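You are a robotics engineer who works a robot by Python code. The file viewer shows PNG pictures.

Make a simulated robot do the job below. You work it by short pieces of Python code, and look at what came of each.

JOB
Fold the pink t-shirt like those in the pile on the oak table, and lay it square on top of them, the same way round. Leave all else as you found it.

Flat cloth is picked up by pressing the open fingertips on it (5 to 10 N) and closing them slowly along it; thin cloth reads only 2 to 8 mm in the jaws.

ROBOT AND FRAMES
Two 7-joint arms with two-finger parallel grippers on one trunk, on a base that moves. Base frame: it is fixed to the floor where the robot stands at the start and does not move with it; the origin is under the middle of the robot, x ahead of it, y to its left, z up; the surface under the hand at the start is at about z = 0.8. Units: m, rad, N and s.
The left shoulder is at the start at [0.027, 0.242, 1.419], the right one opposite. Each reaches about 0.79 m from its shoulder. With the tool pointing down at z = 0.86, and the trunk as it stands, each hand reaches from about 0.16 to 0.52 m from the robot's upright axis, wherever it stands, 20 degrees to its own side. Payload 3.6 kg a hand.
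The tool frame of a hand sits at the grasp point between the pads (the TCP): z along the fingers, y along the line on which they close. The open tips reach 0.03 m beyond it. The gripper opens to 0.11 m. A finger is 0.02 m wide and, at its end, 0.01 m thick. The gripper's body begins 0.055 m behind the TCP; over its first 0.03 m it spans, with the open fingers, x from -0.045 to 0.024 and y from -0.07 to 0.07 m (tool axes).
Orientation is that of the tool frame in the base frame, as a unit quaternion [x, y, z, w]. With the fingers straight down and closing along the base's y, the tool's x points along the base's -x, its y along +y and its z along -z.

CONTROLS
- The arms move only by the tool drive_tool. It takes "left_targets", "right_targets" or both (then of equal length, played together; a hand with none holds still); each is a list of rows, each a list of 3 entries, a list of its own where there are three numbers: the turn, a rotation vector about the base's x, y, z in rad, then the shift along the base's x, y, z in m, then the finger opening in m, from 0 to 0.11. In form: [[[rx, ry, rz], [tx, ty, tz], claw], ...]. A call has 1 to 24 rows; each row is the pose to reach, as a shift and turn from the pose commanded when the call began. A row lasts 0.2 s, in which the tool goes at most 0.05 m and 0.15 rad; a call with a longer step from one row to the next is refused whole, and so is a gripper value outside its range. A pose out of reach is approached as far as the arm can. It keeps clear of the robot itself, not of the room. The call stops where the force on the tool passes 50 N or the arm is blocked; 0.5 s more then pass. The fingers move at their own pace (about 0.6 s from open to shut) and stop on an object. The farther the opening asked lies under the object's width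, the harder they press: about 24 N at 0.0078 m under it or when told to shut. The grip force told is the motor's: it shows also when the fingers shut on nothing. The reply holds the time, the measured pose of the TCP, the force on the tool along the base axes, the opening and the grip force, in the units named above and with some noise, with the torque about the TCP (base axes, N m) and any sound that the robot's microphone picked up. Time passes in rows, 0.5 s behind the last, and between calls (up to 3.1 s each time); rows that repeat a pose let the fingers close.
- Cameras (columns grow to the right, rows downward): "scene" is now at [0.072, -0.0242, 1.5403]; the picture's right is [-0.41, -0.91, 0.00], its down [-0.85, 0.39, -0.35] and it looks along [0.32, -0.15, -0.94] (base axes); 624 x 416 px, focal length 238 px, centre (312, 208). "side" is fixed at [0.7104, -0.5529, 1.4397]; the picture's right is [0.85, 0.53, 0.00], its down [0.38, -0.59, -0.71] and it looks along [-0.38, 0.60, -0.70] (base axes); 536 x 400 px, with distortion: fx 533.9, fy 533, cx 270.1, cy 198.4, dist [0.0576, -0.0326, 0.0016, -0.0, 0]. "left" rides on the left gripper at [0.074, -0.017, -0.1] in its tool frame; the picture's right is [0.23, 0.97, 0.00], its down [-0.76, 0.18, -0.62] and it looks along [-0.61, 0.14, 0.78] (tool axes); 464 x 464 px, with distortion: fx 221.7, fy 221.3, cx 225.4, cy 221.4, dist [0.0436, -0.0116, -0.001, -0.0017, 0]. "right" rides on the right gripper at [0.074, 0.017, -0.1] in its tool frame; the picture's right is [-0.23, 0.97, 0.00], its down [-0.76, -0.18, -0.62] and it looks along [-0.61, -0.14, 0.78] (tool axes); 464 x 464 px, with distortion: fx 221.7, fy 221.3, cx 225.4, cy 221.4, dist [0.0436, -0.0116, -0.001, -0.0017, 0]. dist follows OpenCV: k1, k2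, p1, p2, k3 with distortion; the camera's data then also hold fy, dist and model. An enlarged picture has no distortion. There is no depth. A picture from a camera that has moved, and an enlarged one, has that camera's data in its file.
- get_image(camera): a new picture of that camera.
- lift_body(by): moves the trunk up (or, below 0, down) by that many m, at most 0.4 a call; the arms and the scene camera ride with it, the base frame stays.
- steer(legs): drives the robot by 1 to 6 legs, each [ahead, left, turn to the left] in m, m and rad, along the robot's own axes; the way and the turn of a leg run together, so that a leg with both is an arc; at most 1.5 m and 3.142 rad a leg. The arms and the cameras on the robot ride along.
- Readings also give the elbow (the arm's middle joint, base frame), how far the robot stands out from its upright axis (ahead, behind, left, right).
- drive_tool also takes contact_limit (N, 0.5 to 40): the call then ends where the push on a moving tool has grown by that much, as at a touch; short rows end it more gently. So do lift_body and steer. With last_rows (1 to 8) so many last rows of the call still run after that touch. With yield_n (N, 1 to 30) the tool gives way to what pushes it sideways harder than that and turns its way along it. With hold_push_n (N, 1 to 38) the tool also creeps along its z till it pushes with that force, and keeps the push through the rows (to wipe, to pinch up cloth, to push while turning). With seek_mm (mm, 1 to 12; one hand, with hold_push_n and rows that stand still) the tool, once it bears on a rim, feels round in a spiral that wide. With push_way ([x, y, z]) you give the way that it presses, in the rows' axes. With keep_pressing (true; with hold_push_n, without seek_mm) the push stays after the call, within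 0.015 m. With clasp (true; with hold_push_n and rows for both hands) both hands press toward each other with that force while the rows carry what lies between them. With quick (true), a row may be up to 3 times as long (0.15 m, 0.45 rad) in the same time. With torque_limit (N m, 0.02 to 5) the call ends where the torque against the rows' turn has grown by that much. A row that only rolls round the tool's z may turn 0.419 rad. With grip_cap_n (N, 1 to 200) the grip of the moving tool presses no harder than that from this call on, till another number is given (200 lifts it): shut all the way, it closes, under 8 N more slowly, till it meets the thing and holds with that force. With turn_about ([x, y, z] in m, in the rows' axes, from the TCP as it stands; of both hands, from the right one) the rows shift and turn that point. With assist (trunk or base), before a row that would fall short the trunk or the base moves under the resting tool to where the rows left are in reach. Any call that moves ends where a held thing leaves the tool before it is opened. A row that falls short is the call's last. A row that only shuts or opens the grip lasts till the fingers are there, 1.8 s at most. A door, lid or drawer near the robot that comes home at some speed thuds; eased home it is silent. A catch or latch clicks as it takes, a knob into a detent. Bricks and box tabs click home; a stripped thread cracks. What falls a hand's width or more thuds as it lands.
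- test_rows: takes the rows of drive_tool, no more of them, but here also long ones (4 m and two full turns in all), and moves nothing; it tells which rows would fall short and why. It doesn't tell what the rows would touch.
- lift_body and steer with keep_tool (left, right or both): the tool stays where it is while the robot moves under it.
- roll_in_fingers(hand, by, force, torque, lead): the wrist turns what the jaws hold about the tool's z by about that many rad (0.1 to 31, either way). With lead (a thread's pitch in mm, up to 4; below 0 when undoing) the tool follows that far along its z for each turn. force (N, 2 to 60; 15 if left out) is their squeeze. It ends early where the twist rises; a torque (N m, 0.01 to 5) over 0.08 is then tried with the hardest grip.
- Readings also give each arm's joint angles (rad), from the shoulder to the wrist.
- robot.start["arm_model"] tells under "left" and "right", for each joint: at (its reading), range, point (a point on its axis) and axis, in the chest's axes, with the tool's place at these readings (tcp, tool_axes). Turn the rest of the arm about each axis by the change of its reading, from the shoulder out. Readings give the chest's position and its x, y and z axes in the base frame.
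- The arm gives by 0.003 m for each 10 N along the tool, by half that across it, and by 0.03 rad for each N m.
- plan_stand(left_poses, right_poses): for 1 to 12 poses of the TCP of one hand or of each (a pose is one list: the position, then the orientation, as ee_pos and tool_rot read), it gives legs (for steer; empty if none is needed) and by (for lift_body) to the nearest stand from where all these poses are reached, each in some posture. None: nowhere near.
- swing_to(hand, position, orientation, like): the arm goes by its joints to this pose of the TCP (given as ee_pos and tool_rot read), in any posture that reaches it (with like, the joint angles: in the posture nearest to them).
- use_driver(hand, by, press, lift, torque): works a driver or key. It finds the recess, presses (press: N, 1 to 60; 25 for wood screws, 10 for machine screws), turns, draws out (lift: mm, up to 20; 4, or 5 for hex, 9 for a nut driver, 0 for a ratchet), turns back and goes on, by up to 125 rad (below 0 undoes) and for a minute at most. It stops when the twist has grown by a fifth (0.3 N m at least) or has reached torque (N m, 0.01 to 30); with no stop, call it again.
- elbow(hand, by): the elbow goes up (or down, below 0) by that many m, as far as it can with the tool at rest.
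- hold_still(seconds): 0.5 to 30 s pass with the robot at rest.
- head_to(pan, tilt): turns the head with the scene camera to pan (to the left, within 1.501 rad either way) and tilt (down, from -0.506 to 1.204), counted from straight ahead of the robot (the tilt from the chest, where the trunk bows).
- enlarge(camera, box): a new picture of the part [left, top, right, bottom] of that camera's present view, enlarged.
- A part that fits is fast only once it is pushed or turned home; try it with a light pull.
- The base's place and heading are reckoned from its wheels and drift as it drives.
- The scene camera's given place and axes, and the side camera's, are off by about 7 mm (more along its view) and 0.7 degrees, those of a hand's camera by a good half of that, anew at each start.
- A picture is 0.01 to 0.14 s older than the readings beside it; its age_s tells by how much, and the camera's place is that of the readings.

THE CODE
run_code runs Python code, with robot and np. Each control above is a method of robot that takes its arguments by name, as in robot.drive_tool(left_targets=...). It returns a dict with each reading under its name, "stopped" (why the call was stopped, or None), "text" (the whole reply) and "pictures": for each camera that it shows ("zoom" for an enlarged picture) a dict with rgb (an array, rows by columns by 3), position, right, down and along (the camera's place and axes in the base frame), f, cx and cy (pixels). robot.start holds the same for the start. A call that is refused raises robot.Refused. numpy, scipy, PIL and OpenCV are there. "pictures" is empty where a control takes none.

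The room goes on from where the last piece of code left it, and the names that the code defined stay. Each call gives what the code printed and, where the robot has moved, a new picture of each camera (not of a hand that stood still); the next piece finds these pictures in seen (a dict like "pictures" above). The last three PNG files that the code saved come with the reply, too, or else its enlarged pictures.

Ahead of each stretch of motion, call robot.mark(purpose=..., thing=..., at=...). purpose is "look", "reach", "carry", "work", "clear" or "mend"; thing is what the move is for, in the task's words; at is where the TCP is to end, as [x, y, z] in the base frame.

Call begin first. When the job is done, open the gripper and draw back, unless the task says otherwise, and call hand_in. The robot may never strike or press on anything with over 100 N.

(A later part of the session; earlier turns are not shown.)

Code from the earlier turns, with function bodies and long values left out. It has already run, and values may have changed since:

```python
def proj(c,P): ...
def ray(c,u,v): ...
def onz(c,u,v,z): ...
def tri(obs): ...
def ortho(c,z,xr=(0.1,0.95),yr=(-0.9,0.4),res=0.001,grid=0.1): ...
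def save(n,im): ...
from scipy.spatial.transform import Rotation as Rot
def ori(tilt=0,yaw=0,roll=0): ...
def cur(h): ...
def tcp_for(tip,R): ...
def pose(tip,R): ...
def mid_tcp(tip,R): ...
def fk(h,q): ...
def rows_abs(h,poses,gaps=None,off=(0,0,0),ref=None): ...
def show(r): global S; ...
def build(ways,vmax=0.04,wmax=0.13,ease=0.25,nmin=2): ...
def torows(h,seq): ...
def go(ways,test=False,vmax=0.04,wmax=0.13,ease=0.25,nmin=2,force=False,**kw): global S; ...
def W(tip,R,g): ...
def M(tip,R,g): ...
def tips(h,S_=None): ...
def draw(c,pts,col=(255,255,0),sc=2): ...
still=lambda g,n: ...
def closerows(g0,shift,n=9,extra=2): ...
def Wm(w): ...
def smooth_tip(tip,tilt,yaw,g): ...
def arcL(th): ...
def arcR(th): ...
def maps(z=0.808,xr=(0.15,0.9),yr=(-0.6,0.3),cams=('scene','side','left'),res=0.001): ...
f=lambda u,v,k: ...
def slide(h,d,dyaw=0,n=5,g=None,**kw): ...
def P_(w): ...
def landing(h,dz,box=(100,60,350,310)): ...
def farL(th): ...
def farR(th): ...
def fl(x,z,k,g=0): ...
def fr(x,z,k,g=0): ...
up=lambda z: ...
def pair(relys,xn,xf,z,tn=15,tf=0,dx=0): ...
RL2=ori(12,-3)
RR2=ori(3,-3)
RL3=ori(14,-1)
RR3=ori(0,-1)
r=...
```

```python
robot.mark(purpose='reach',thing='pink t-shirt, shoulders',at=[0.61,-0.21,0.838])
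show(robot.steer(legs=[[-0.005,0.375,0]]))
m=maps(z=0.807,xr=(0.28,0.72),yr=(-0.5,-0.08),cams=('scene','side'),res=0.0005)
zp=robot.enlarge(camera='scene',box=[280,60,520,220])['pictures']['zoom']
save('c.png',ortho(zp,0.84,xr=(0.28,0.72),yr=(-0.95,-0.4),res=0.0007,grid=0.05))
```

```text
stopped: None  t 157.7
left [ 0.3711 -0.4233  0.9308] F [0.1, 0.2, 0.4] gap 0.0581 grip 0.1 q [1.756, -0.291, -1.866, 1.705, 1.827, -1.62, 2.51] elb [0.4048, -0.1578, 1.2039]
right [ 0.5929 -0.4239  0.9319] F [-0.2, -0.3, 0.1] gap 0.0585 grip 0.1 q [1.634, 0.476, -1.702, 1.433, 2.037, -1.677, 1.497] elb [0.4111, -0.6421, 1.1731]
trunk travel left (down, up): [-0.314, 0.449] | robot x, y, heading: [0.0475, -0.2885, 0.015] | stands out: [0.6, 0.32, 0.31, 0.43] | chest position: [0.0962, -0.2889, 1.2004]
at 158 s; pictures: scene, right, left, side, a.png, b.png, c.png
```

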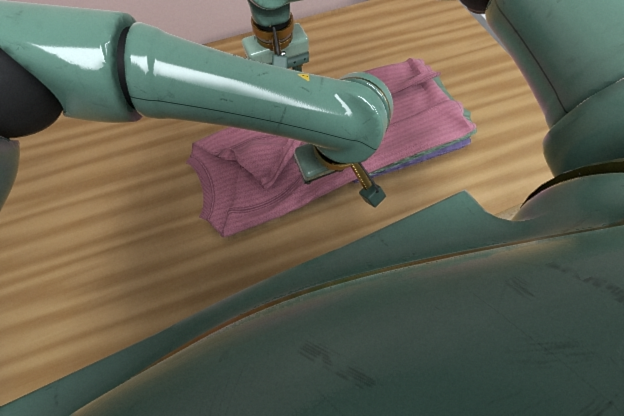

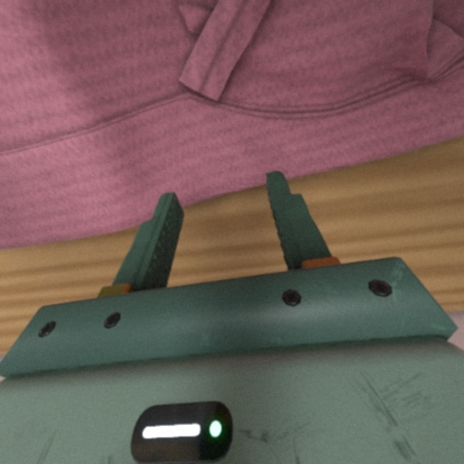

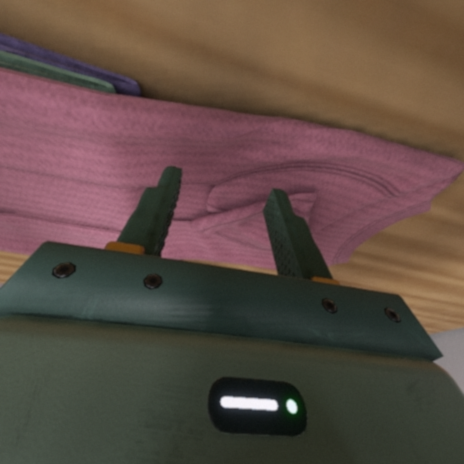

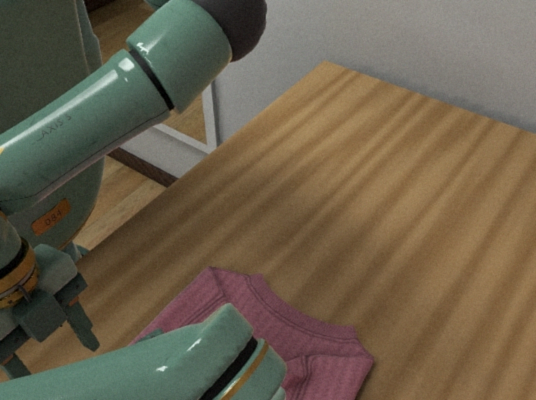

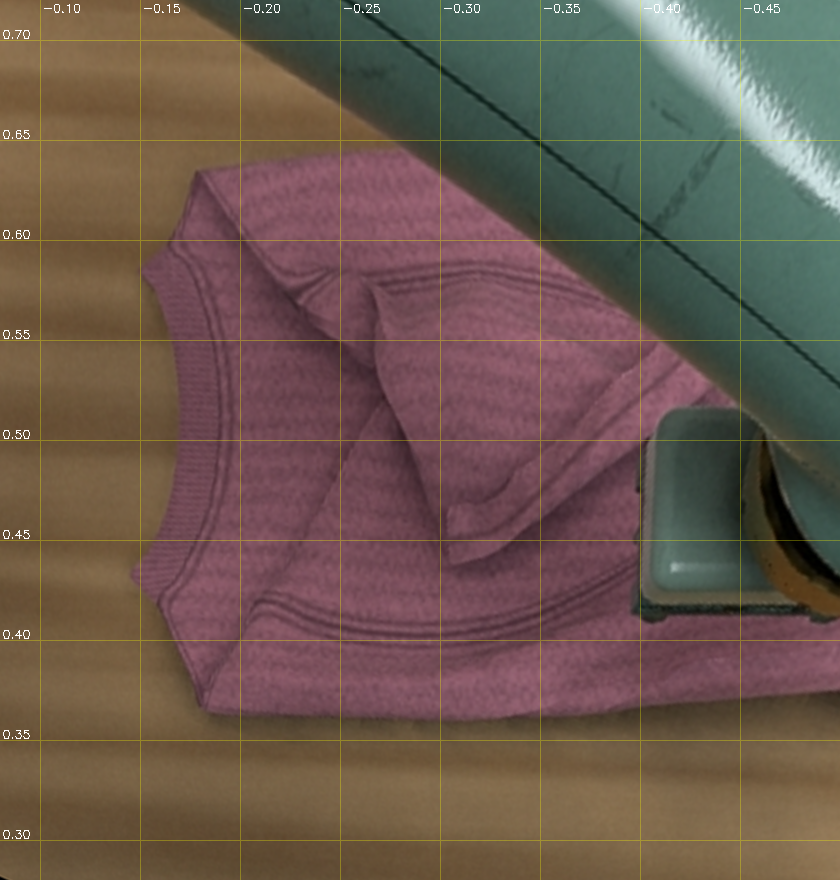

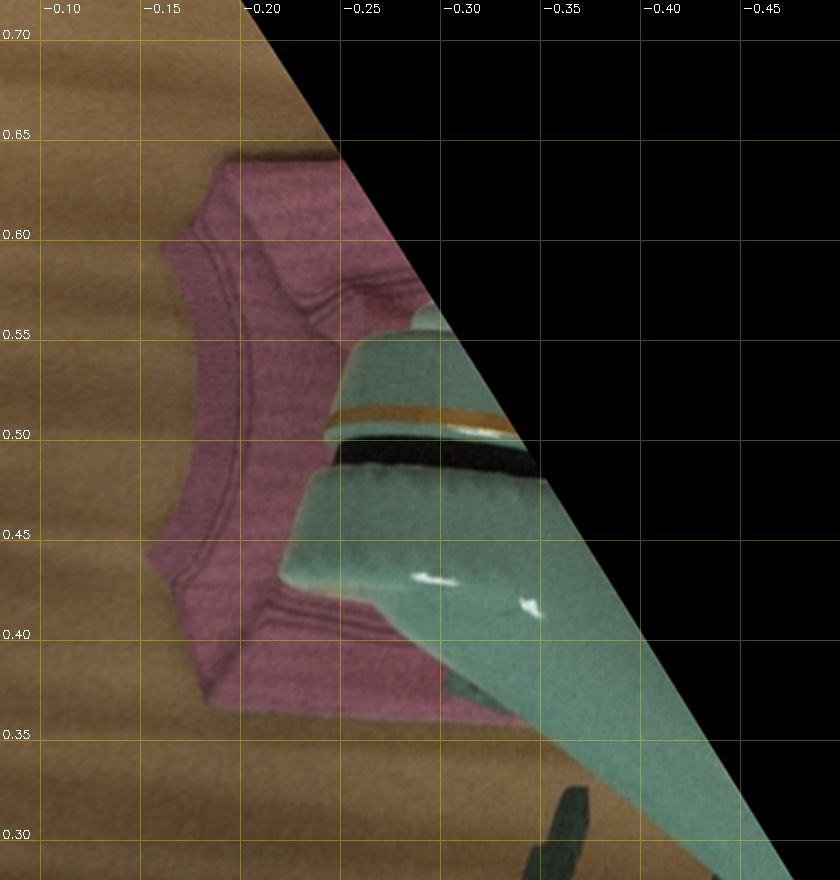

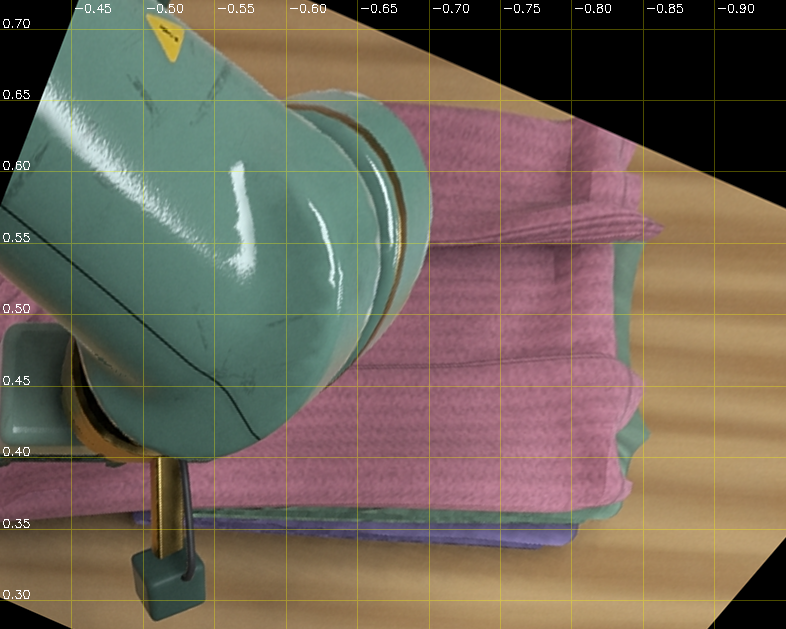

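```python
RL=ori(12,18); RR=ori(0,-20)
robot.mark(purpose='reach',thing='pink t-shirt, shoulders',at=[0.611,-0.2135,0.838])
r=go({'left':[W([0.38,-0.28,0.885],ori(13,10),0.048),W([0.383,-0.213,0.832],RL,0.045)],
      'right':[M([0.605,-0.28,0.887],ori(0,-12),0.048),M([0.611,-0.2135,0.832],RR,0.045)]},vmax=0.04,wmax=0.135)
if r:
    zl,il=landing('left',0.026); zr,ir=landing('right',0.023); save('a.png',np.hstack([il,ir]))
```

```text
7 rows: every row is in reach
stopped: None  t 159.9
left [ 0.3865 -0.2118  0.8631] F [0.1, 0.2, 0.2] gap 0.044 grip 0.1 q [1.702, 0.293, -2.115, 2.176, 1.508, -1.51, 2.756] elb [0.417, 0.0251, 1.1808]
right [ 0.6108 -0.2133  0.8616] F [-0.2, -0.3, 0.0] gap 0.0455 grip 0.0 q [1.445, -0.393, -1.705, 0.305, 2.0, -1.59, 1.553] elb [0.3839, -0.3789, 1.122]
left joints allow a turn about the tool's z of: [5.76, -0.175] | right joints allow a turn about the tool's z of: [1.396, -4.538] | trunk travel left (down, up): [-0.314, 0.449] | robot x, y, heading: [0.0475, -0.2889, 0.015] | stands out: [0.62, 0.32, 0.38, 0.31] | chest position: [0.0965, -0.2885, 1.1996]
at 160 s; pictures: scene, right, left, side, a.png
```

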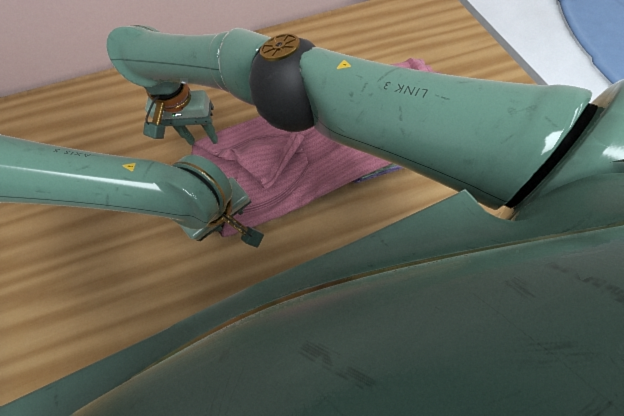

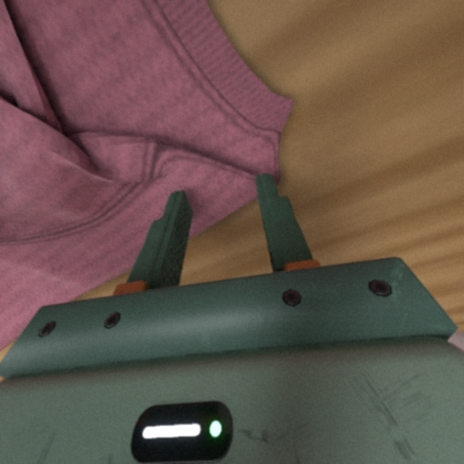

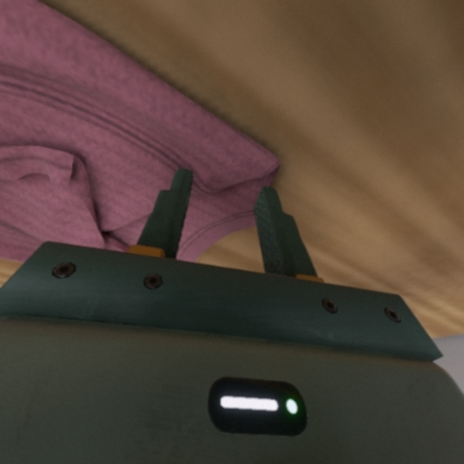

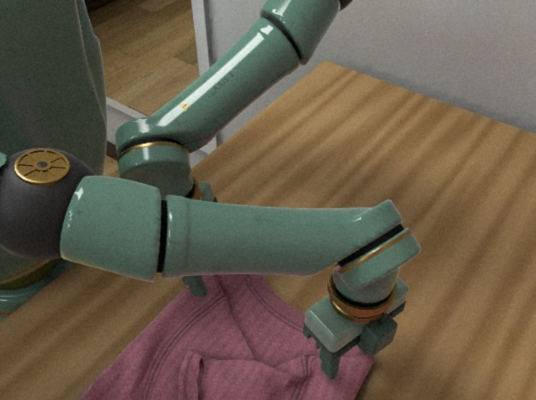

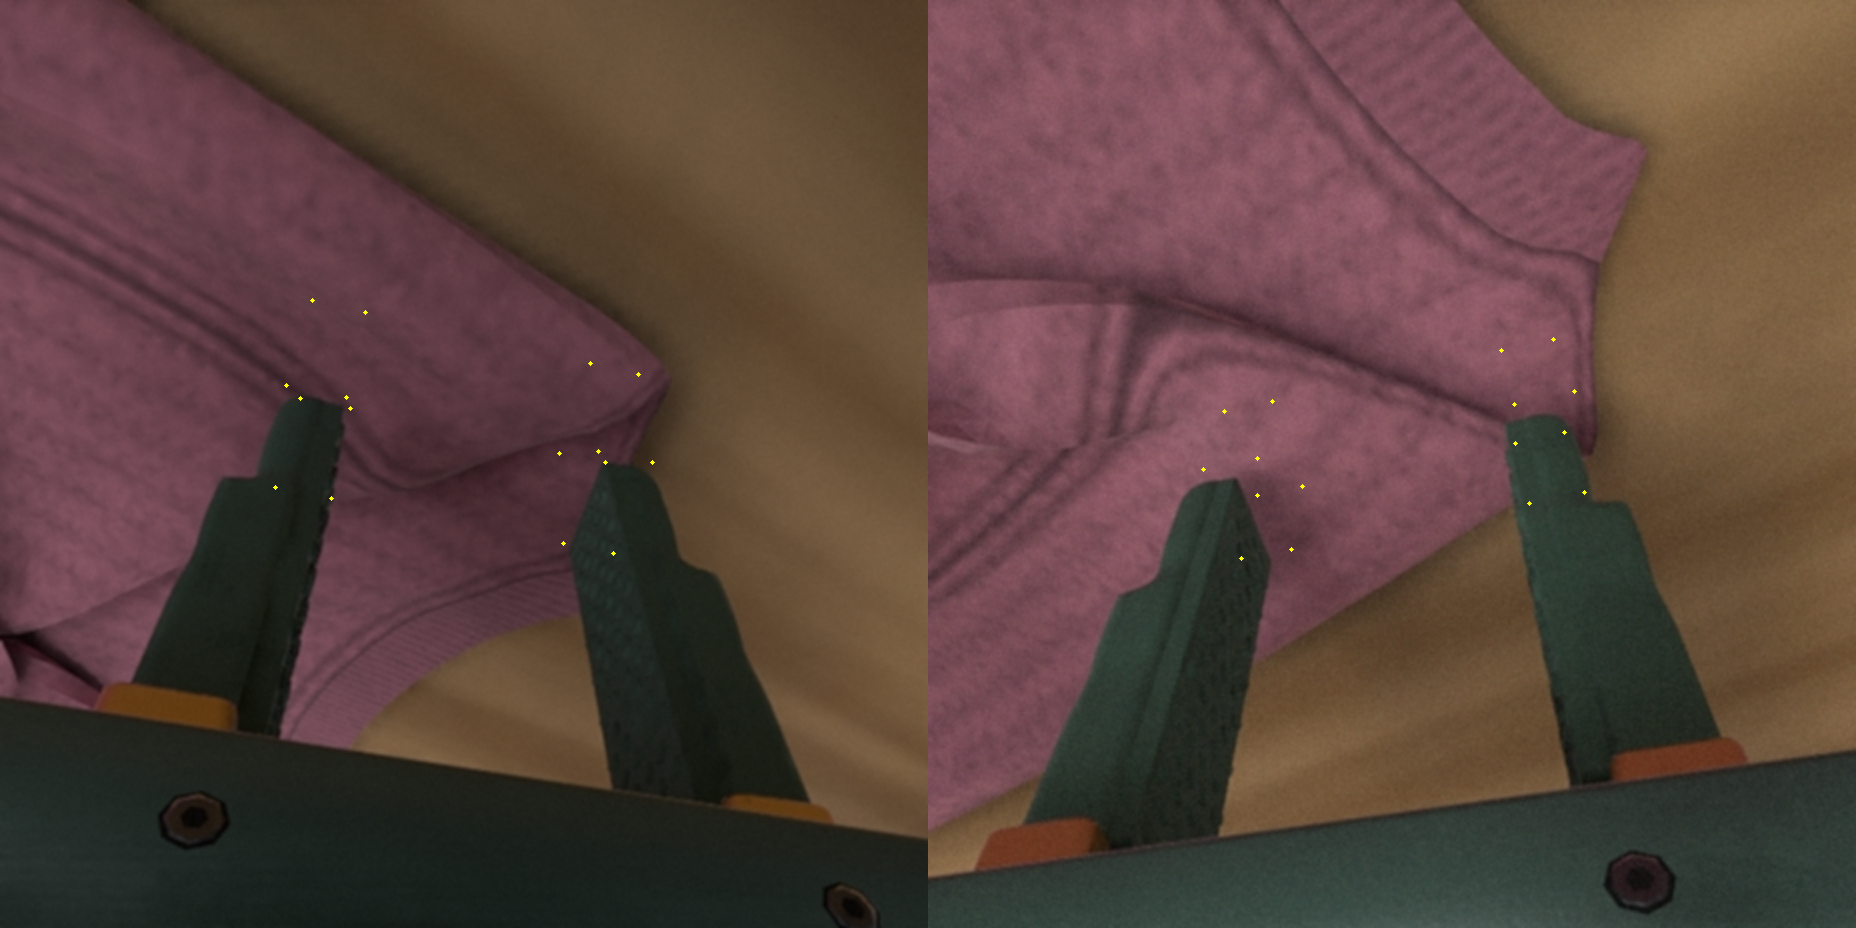

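```python
show(robot.lift_body(by=-0.015))
g=0.045
r=go({'left':[W([0.384,-0.2135,0.809],RL,g)],'right':[M([0.615,-0.2165,0.811],RR,g)]},vmax=0.012)
if r:
    show(robot.drive_tool(left_targets=still(g,5),right_targets=still(g,5),hold_push_n=7,push_way=[0,0,-1]))
    for h in('left','right'): print(h,min(t[2] for t in tips(h)))
    save('a.png',np.hstack([robot.enlarge(camera=h,box=[120,90,330,300])['pictures']['zoom']['rgb'] for h in('left','right')]))
```

```text
stopped: None  t 160.8
left [ 0.3864 -0.2114  0.848 ] F [-0.2, 0.2, -0.2] gap 0.044 grip 0.1 q [1.74, 0.272, -2.149, 2.185, 1.494, -1.475, 2.777] elb [0.423, 0.019, 1.174]
right [ 0.6108 -0.2134  0.847 ] F [0.3, -0.1, -0.2] gap 0.0455 grip 0.1 q [1.276, -0.391, -0.855, 0.424, 1.185, -1.82, 1.625] elb [0.383, -0.386, 1.0801]
trunk travel left (down, up): [-0.299, 0.464] | robot x, y, heading: [0.0475, -0.2889, 0.015] | stands out: [0.62, 0.32, 0.37, 0.31] | chest position: [0.1008, -0.2881, 1.1859]
2 rows: every row is in reach
stopped: None  t 161.9
left [ 0.3875 -0.2121  0.8408] F [0.0, 0.3, 0.3] gap 0.044 grip 0.1 q [1.721, 0.269, -2.157, 2.173, 1.466, -1.473, 2.782] elb [0.4229, 0.0181, 1.1671]
right [ 0.6156 -0.216   0.8416] F [0.0, -0.4, 0.1] gap 0.0451 grip 0.0 q [1.319, -0.429, -0.86, 0.29, 1.171, -1.73, 1.538] elb [0.3821, -0.376, 1.0942]
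left joints allow a turn about the tool's z of: [5.934, -0.175] | right joints allow a turn about the tool's z of: [1.396, -4.538] | trunk travel left (down, up): [-0.299, 0.464] | robot x, y, heading: [0.0475, -0.2889, 0.015] | stands out: [0.63, 0.32, 0.37, 0.31] | chest position: [0.1013, -0.2881, 1.1859]
stopped: None  t 163.2
left [ 0.3873 -0.2126  0.8357] F [0.5, -0.2, 6.8] gap 0.044 grip 0.1 q [1.717, 0.264, -2.159, 2.169, 1.464, -1.475, 2.786] elb [0.424, 0.0172, 1.1621]
right [ 0.6156 -0.2168  0.8363] F [-0.3, 0.6, 5.6] gap 0.0451 grip 0.0 q [1.306, -0.407, -0.904, 0.339, 1.206, -1.742, 1.573] elb [0.3841, -0.381, 1.084]
left joints allow a turn about the tool's z of: [5.934, -0.175] | right joints allow a turn about the tool's z of: [1.396, -4.538] | trunk travel left (down, up): [-0.299, 0.464] | robot x, y, heading: [0.0475, -0.2889, 0.015] | stands out: [0.62, 0.32, 0.37, 0.31] | chest position: [0.1014, -0.2885, 1.1828]
left 0.8042398800248831
right 0.8062379173688698
at 163 s; pictures: scene, right, left, side, a.png
```

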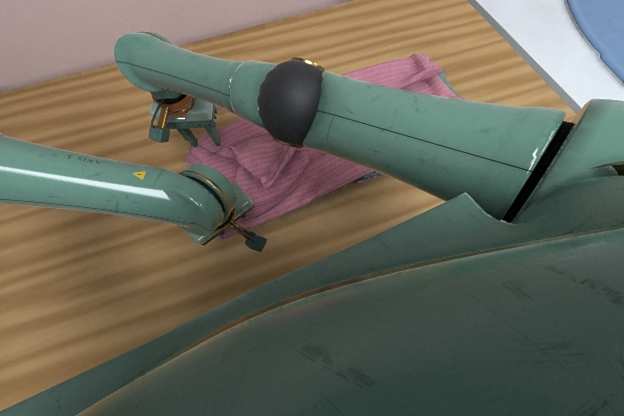

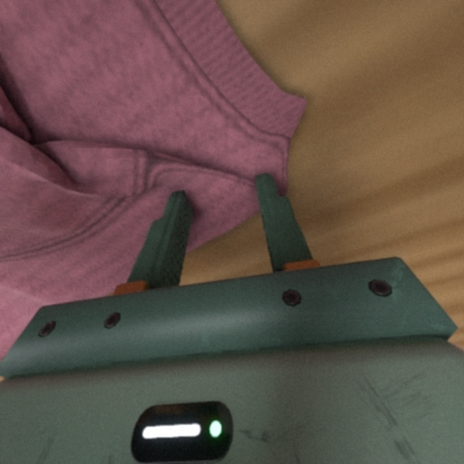

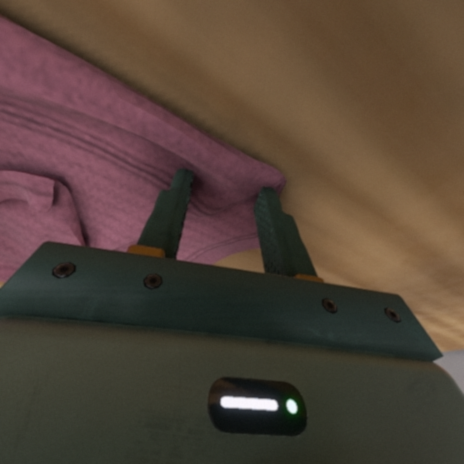

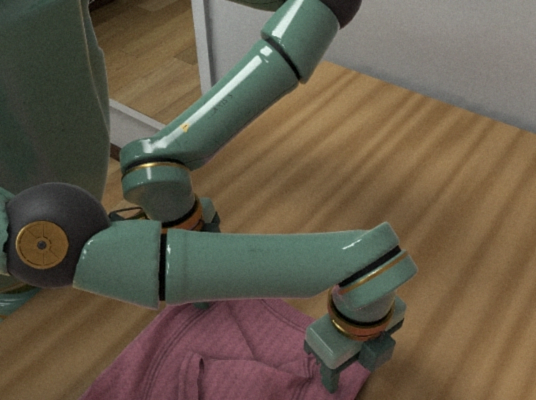

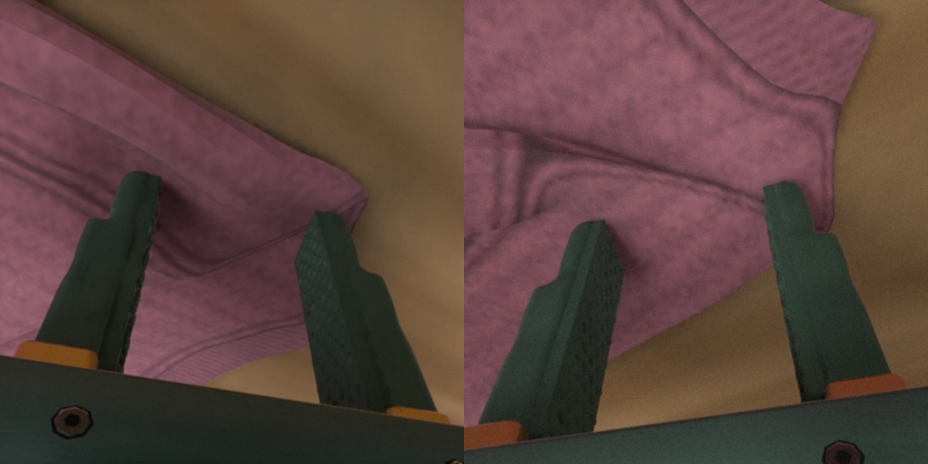

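```python
nL=np.array([-0.309,0.951,0]); nR=np.array([0.342,0.94,0])
show(robot.drive_tool(left_targets=closerows(0.044,-0.8*nL,n=7,extra=1),right_targets=closerows(0.045,-0.8*nR,n=7,extra=1),hold_push_n=7,push_way=[0,0,-1]))
GAP={'left':0,'right':0}
robot.mark(purpose='work',thing='pink t-shirt: fold the collar half over onto the pile',at=[0.61,-0.785,0.885])
pl,_=cur('left'); pr,_=cur('right'); print(pl,pr)
r=go({'left':[(pl+[0,-0.004,0.027],RL,0)],'right':[(pr+[0,-0.004,0.027],RR,0)]},vmax=0.008)
save('a.png',np.hstack([robot.enlarge(camera=h,box=[100,70,350,320])['pictures']['zoom']['rgb'] for h in('left','right')]))
save('b.png',robot.enlarge(camera='side',box=[160,240,400,400])['pictures']['zoom']['rgb'])
```

```text
stopped: None  t 169.8
left [ 0.3914 -0.2267  0.8358] F [0.0, 1.5, 7.1] gap 0.0059 grip 3.2 q [1.714, 0.222, -2.142, 2.129, 1.487, -1.478, 2.782] elb [0.4262, 0.003, 1.1608]
right [ 0.6102 -0.2301  0.836 ] F [0.8, 1.6, 6.9] gap 0.007 grip 3.5 q [1.206, -0.295, -0.89, 0.614, 1.232, -1.895, 1.702] elb [0.3861, -0.4131, 1.052]
left joints allow a turn about the tool's z of: [5.76, -0.175] | right joints allow a turn about the tool's z of: [1.396, -4.712] | trunk travel left (down, up): [-0.296, 0.467] | robot x, y, heading: [0.0475, -0.2889, 0.015] | stands out: [0.62, 0.32, 0.36, 0.31] | chest position: [0.1013, -0.2883, 1.1827]
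[ 0.3914 -0.2267  0.8358] [ 0.6102 -0.2301  0.836 ]
4 rows: every row is in reach
stopped: None  t 171.2
left [ 0.3925 -0.2311  0.8603] F [0.4, 0.2, 0.0] gap 0.0033 grip 24.3 q [1.773, 0.223, -2.103, 2.155, 1.571, -1.482, 2.772] elb [0.4271, 0.0029, 1.1811]
right [ 0.6105 -0.2361  0.859 ] F [-0.3, -0.5, 0.0] gap 0.0022 grip 21.4 q [1.199, -0.258, -0.853, 0.733, 1.286, -2.033, 1.794] elb [0.3889, -0.4239, 1.0479]
left joints allow a turn about the tool's z of: [5.76, -0.175] | right joints allow a turn about the tool's z of: [1.222, -4.712] | trunk travel left (down, up): [-0.296, 0.467] | robot x, y, heading: [0.0475, -0.2889, 0.015] | stands out: [0.62, 0.32, 0.36, 0.31] | chest position: [0.1024, -0.2883, 1.1823]
at 171 s; pictures: scene, right, left, side, a.png, b.png
```

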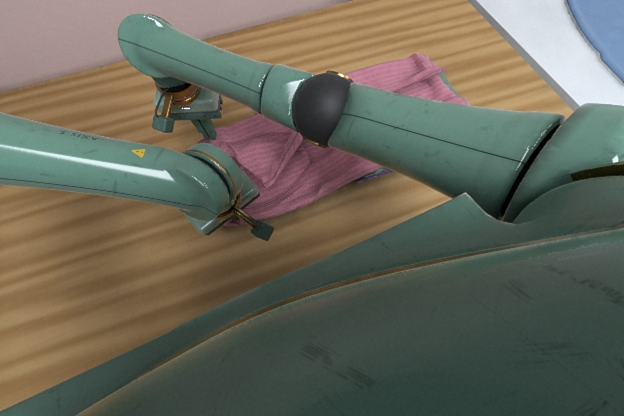

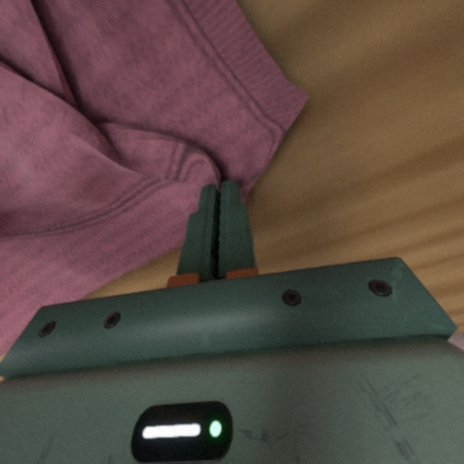

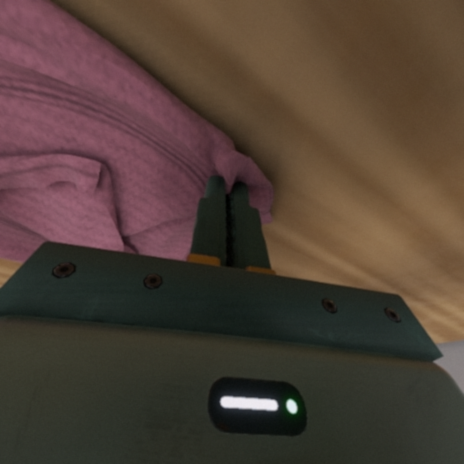

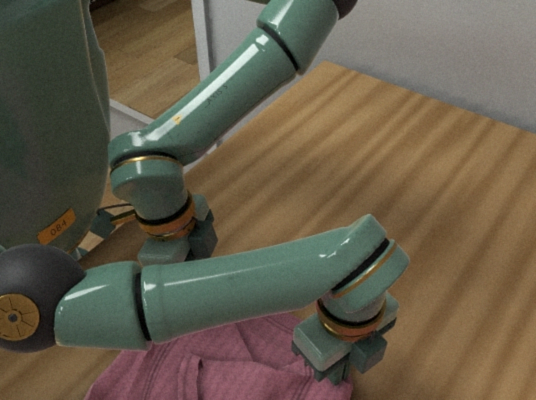

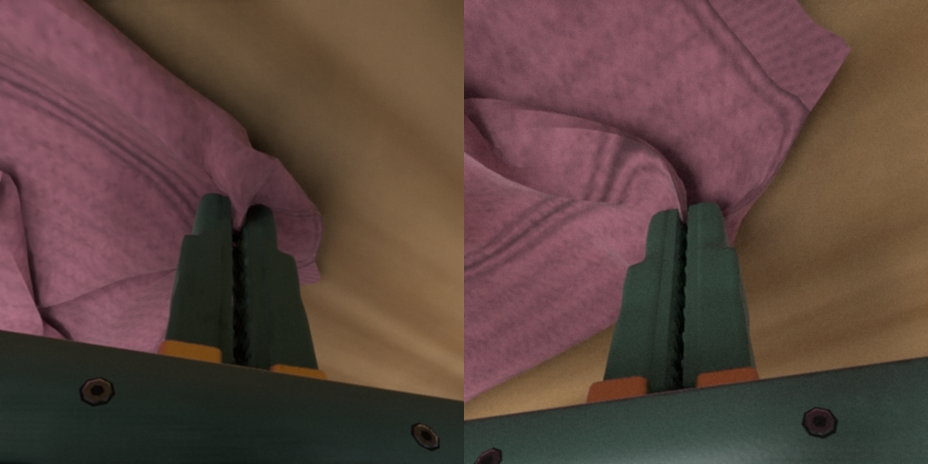

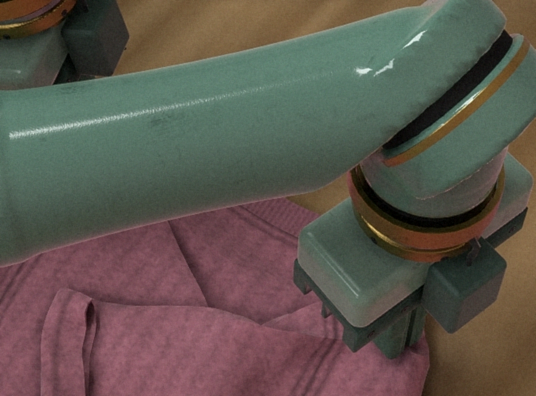

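```python
def bright(im,g=0.7): return (255*(im/255.)**g).astype(np.uint8)
save('a.png',bright(np.hstack([robot.enlarge(camera=h,box=[180,150,270,240])['pictures']['zoom']['rgb'] for h in('left','right')])))
save('b.png',bright(robot.enlarge(camera='scene',box=[165,100,255,165])['pictures']['zoom']['rgb']))
save('c.png',bright(robot.enlarge(camera='side',box=[280,330,380,400])['pictures']['zoom']['rgb']))
```

```text
at 171 s; pictures: a.png, b.png, c.png
```

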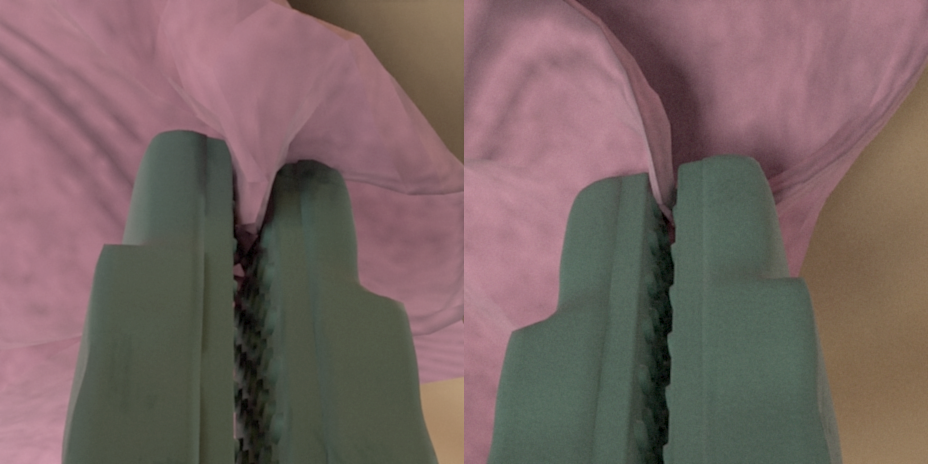

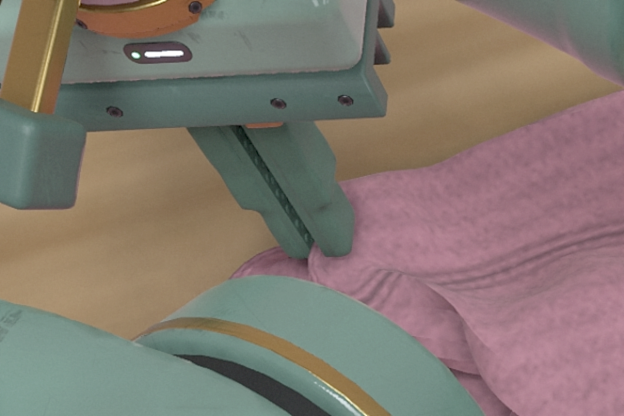

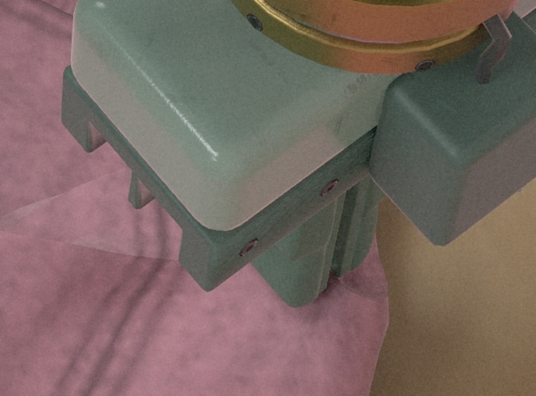

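```python
def gl(y,z,k,roll=0,g=0,x=0.389):
    R=Rot.from_euler('x',roll,degrees=True)*ori(12,18-36*k); return M([x+0.010,y,z+0.002],R,g)
def gr(y,z,k,roll=0,g=0,x=0.6105):
    R=Rot.from_euler('x',roll,degrees=True)*ori(0,-20+40*k); return M([x,y-0.004,z],R,g)
print(cur('left')[0]+0.03*cur('left')[1].apply([0,0,1]))
r=go({'left':[gl(-0.238,0.865,0.05,2),gl(-0.256,0.91,0.13,6)],'right':[gr(-0.238,0.865,0.05,2),gr(-0.256,0.91,0.13,6)]},vmax=0.014)
save('a.png',bright(np.hstack([robot.enlarge(camera=h,box=[60,0,400,320])['pictures']['zoom']['rgb'] for h in('left','right')])))
save('b.png',bright(robot.enlarge(camera='scene',box=[150,60,400,260])['pictures']['zoom']['rgb']))
```

```text
[ 0.39832537 -0.22932809  0.83092441]
7 rows: every row is in reach
stopped: None  t 173.5
left [ 0.3927 -0.2598  0.9408] F [0.1, 0.1, -0.4] gap 0.0033 grip 24.2 q [2.002, 0.093, -1.986, 2.126, 1.948, -1.574, 2.683] elb [0.4222, -0.039, 1.255]
right [ 0.6102 -0.2631  0.9398] F [0.2, 0.0, 0.0] gap 0.0022 grip 22.0 q [1.204, -0.138, -0.724, 1.061, 1.587, -2.4, 1.972] elb [0.4009, -0.464, 1.047]
left joints allow a turn about the tool's z of: [6.283, -0.349] | right joints allow a turn about the tool's z of: [1.047, -4.887] | trunk travel left (down, up): [-0.296, 0.467] | robot x, y, heading: [0.0475, -0.289, 0.015] | stands out: [0.62, 0.32, 0.32, 0.3] | chest position: [0.1024, -0.2885, 1.1823]
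at 174 s; pictures: scene, right, left, side, a.png, b.png
```

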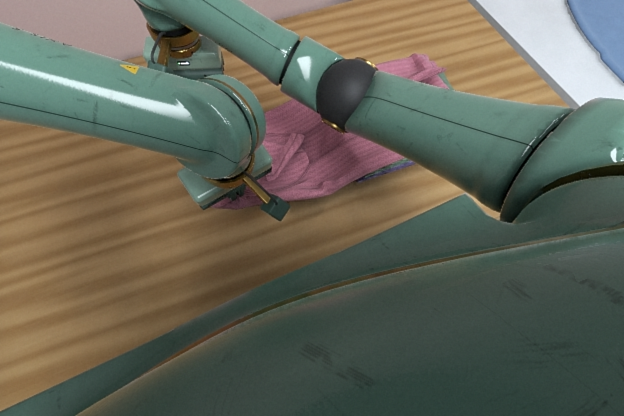

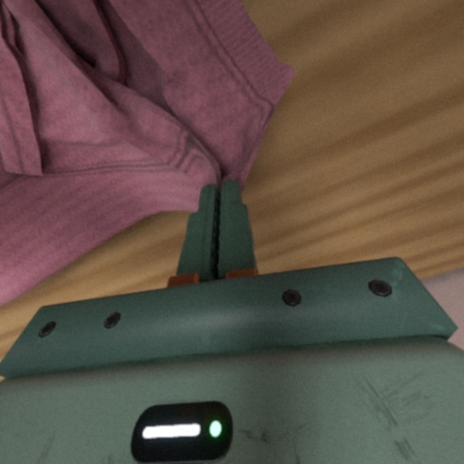

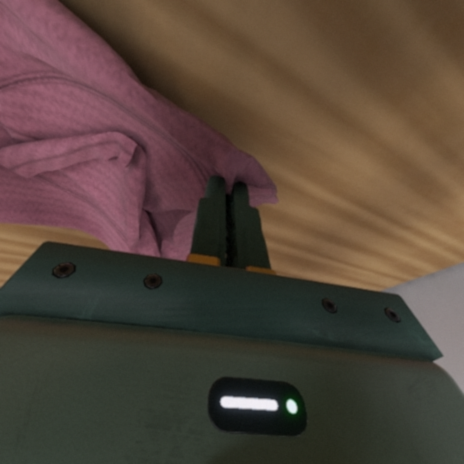

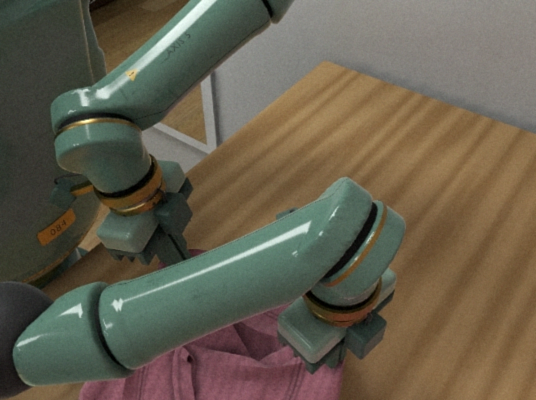

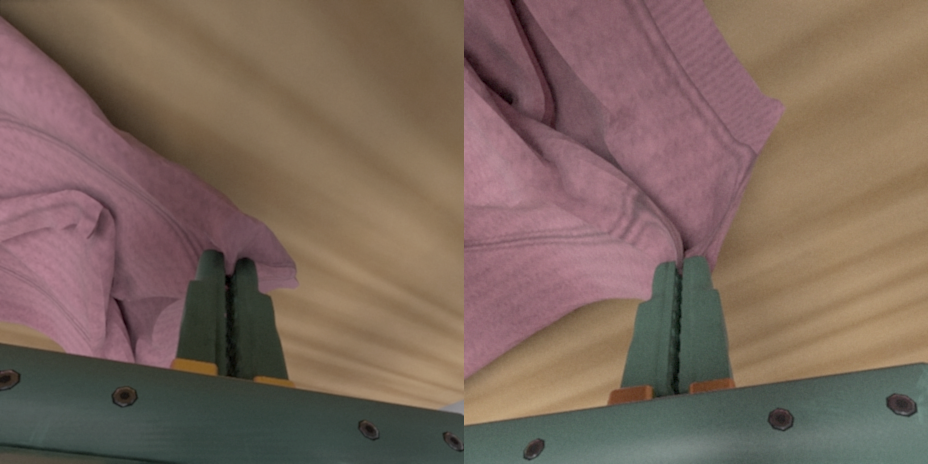

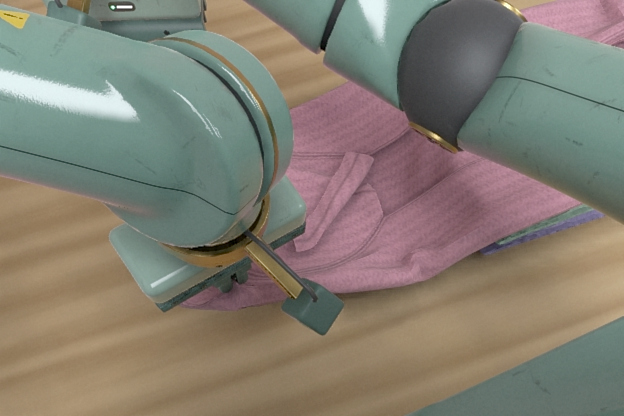

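```python
robot.mark(purpose='mend',thing='pink t-shirt: grip the shoulders anew through all layers',at=[0.611,-0.21,0.86])
r=go({'left':[gl(-0.236,0.865,0.05,2),gl(-0.224,0.83,0,0,x=0.385),gl(-0.2235,0.809,0,0,x=0.385)],'right':[gr(-0.236,0.865,0.05,2),gr(-0.224,0.83,0,0,x=0.613),gr(-0.2235,0.8115,0,0,x=0.613)]},vmax=0.016)
pl,_=cur('left'); pr,_=cur('right')
r=go({'left':[(pl+0.008*nL,RL,0.022),(pl+0.022*nL,RL,0.055),(pl+0.022*nL+[0,0,0.022],RL,0.056)],
      'right':[(pr+0.008*nR,RR,0.022),(pr+0.021*nR,RR,0.055),(pr+0.019*nR+[0,0,0.022],RR,0.056)]},vmax=0.009,force=True)
zl,il=landing('left',0.025); zr,ir=landing('right',0.025); save('a.png',bright(np.hstack([il,ir])))
save('b.png',bright(robot.enlarge(camera='scene',box=[150,60,400,260])['pictures']['zoom']['rgb']))
```

```text
8 rows: every row is in reach
stopped: None  t 175.9
left [ 0.3894 -0.2258  0.8405] F [-0.1, -0.1, 0.2] gap 0.0033 grip 23.5 q [1.728, 0.222, -2.143, 2.138, 1.504, -1.471, 2.782] elb [0.4259, 0.0029, 1.1671]
right [ 0.6128 -0.2279  0.8419] F [0.3, -0.7, 1.7] gap 0.0022 grip 21.2 q [1.22, -0.316, -0.86, 0.579, 1.21, -1.894, 1.681] elb [0.386, -0.408, 1.059]
left joints allow a turn about the tool's z of: [5.76, -0.175] | right joints allow a turn about the tool's z of: [1.396, -4.712] | trunk travel left (down, up): [-0.296, 0.467] | robot x, y, heading: [0.0475, -0.289, 0.015] | stands out: [0.62, 0.32, 0.36, 0.31] | chest position: [0.1016, -0.2886, 1.1841]
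stopped: None  t 176.9
left [ 0.3829 -0.206   0.8407] F [0.1, 0.2, 0.1] gap 0.0462 grip 0.1 q [1.733, 0.29, -2.166, 2.21, 1.452, -1.47, 2.796] elb [0.4221, 0.024, 1.167]
right [ 0.6165 -0.2159  0.8415] F [0.2, -0.4, -0.1] gap 0.0462 grip 0.1 q [1.326, -0.417, -0.909, 0.314, 1.227, -1.745, 1.566] elb [0.384, -0.3779, 1.0902]
right hand out of reach, approached as far as the arm can: row 3 (row 3: joint 2 at its end (1 is at the shoulder); short by 0.007 m and 0.0 rad) | left joints allow a turn about the tool's z of: [5.934, -0.175] | right joints allow a turn about the tool's z of: [1.396, -4.538] | trunk travel left (down, up): [-0.296, 0.467] | robot x, y, heading: [0.0475, -0.289, 0.015] | stands out: [0.63, 0.32, 0.38, 0.31] | chest position: [0.1021, -0.2883, 1.1826]
at 177 s; pictures: scene, right, left, side, a.png, b.png
```

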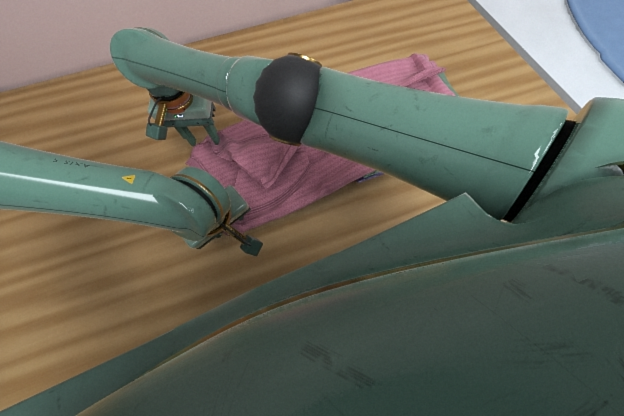

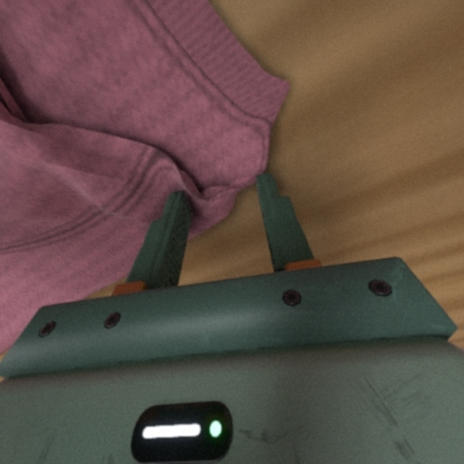

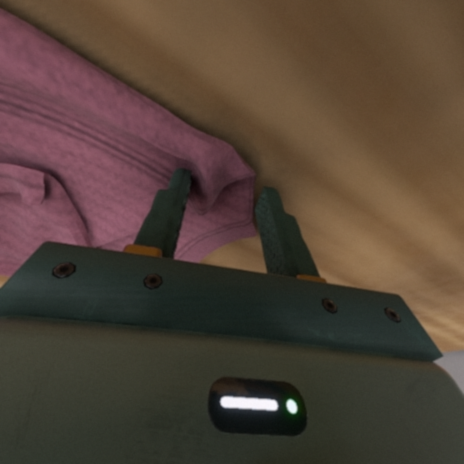

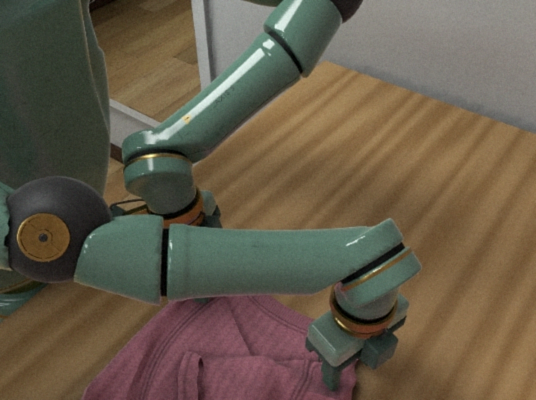

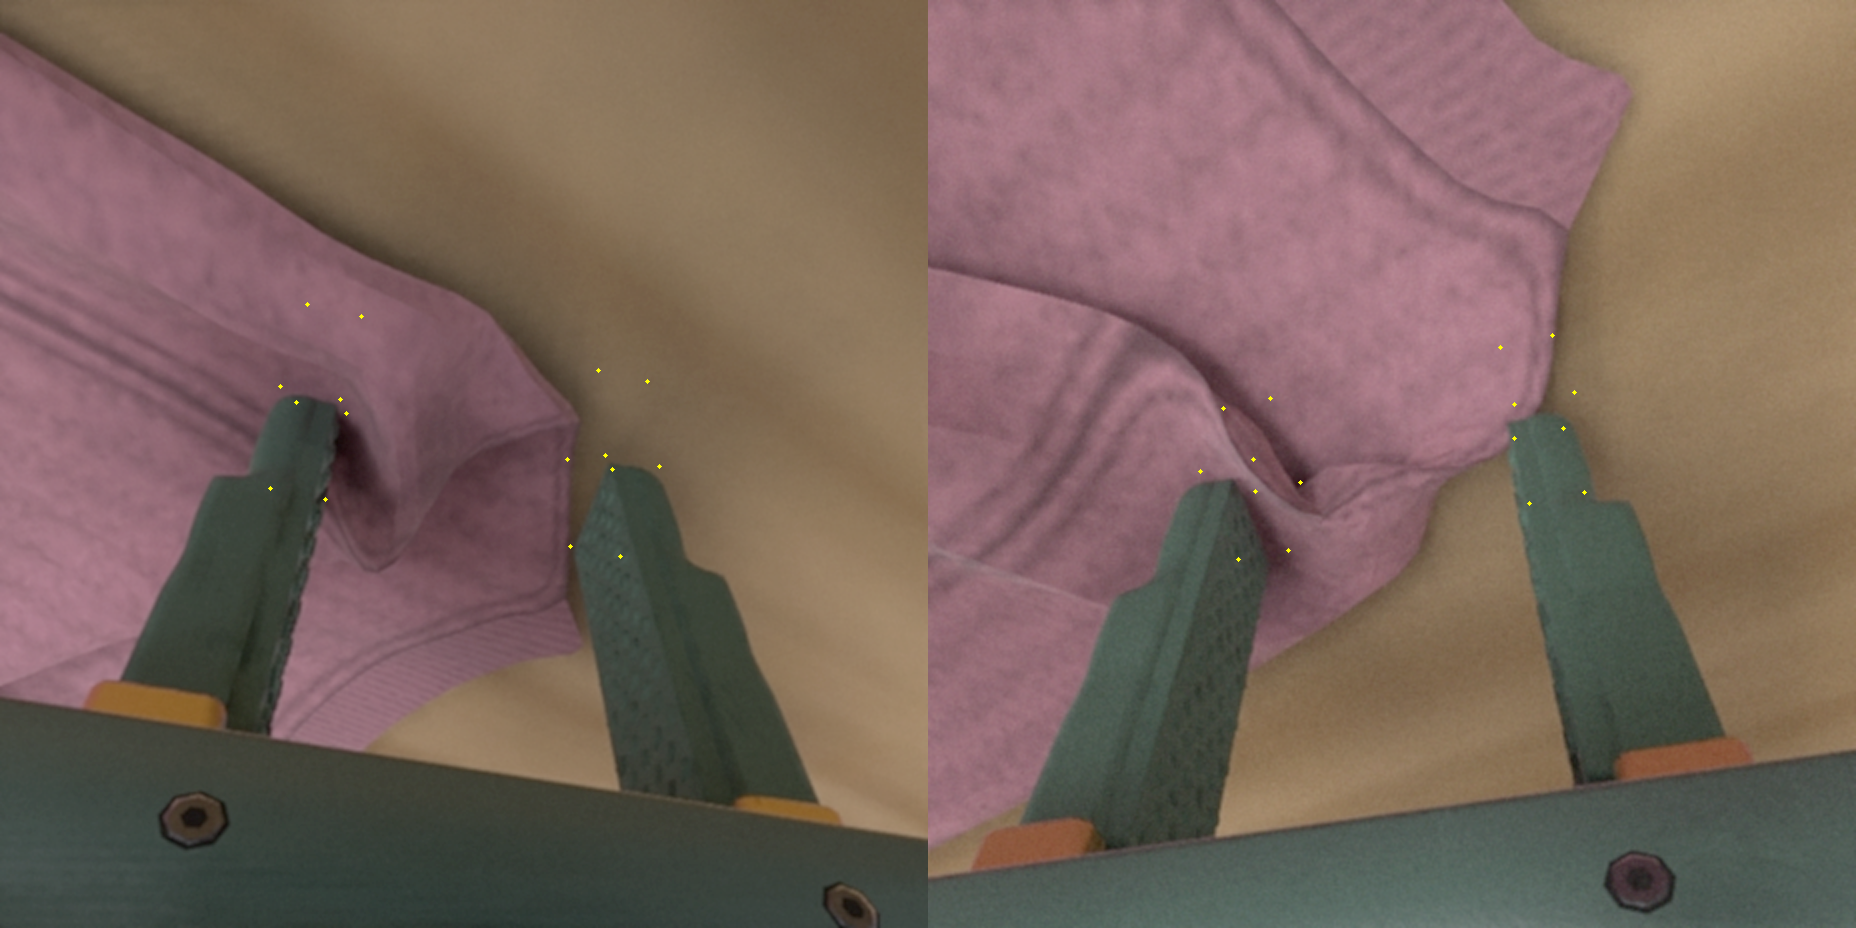

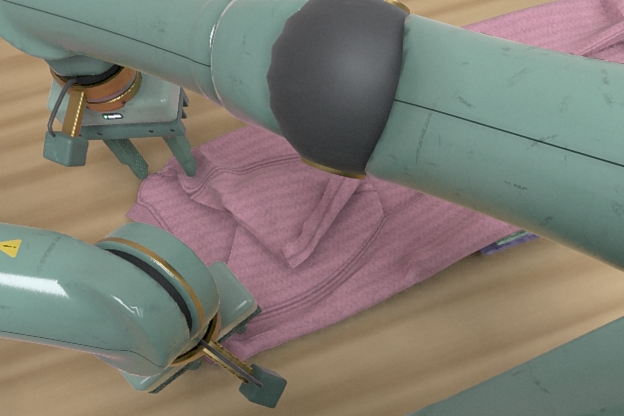

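```python
GAP={'left':0.046,'right':0.046}
for n,uv in dict(corner=(578,420),e1=(570,520),neck=(566,600),side1=(490,315),side2=(330,238)).items(): print('L',n,onz(zl,uv[0]/2,uv[1]/2-6,0.804).round(4))
for n,uv in dict(corner=(1528,425),e1=(1556,330),neck=(1567,230),s0=(1440,485),s1=(1410,560),s2=(1260,665)).items(): print('R',n,onz(zr,(uv[0]-928+18)/2,uv[1]/2-6,0.806).round(4))
for h in ('left','right'): print(h,np.round(tips(h),4))
save('a.png',ortho(robot.enlarge(camera='left',box=[60,20,340,270])['pictures']['zoom'],0.805,xr=(0.33,0.47),yr=(-0.29,-0.13),res=0.0002,grid=0.02))
save('b.png',ortho(robot.enlarge(camera='right',box=[100,40,340,270])['pictures']['zoom'],0.807,xr=(0.53,0.67),yr=(-0.29,-0.13),res=0.0002,grid=0.02))
```

```text
L corner [ 0.3701 -0.1926  0.804 ]
L e1 [ 0.3901 -0.1796  0.804 ]
L neck [ 0.4098 -0.1661  0.804 ]
L side1 [ 0.3615 -0.216   0.804 ]
L side2 [ 0.3637 -0.2422  0.804 ]
R corner [ 0.6223 -0.1877  0.806 ]
R e1 [ 0.6096 -0.1762  0.806 ]
R neck [ 0.5965 -0.1681  0.806 ]
R s0 [ 0.6243 -0.2068  0.806 ]
R s1 [ 0.6357 -0.2204  0.806 ]
R s2 [ 0.6417 -0.2628  0.806 ]
left [[ 0.3868 -0.2293  0.8095]
 [ 0.3898 -0.2388  0.8096]
 [ 0.4084 -0.2328  0.8137]
 [ 0.4054 -0.2232  0.8136]
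 [ 0.3725 -0.1854  0.8091]
 [ 0.3694 -0.1759  0.809 ]
 [ 0.388  -0.1698  0.8131]
 [ 0.3911 -0.1793  0.8132]]
right [[ 0.5991 -0.2342  0.8116]
 [ 0.5956 -0.2436  0.8117]
 [ 0.6144 -0.2505  0.8116]
 [ 0.6179 -0.2411  0.8116]
 [ 0.615  -0.1909  0.8114]
 [ 0.6184 -0.1815  0.8114]
 [ 0.6372 -0.1884  0.8113]
 [ 0.6338 -0.1978  0.8114]]
at 177 s; pictures: a.png, b.png
```

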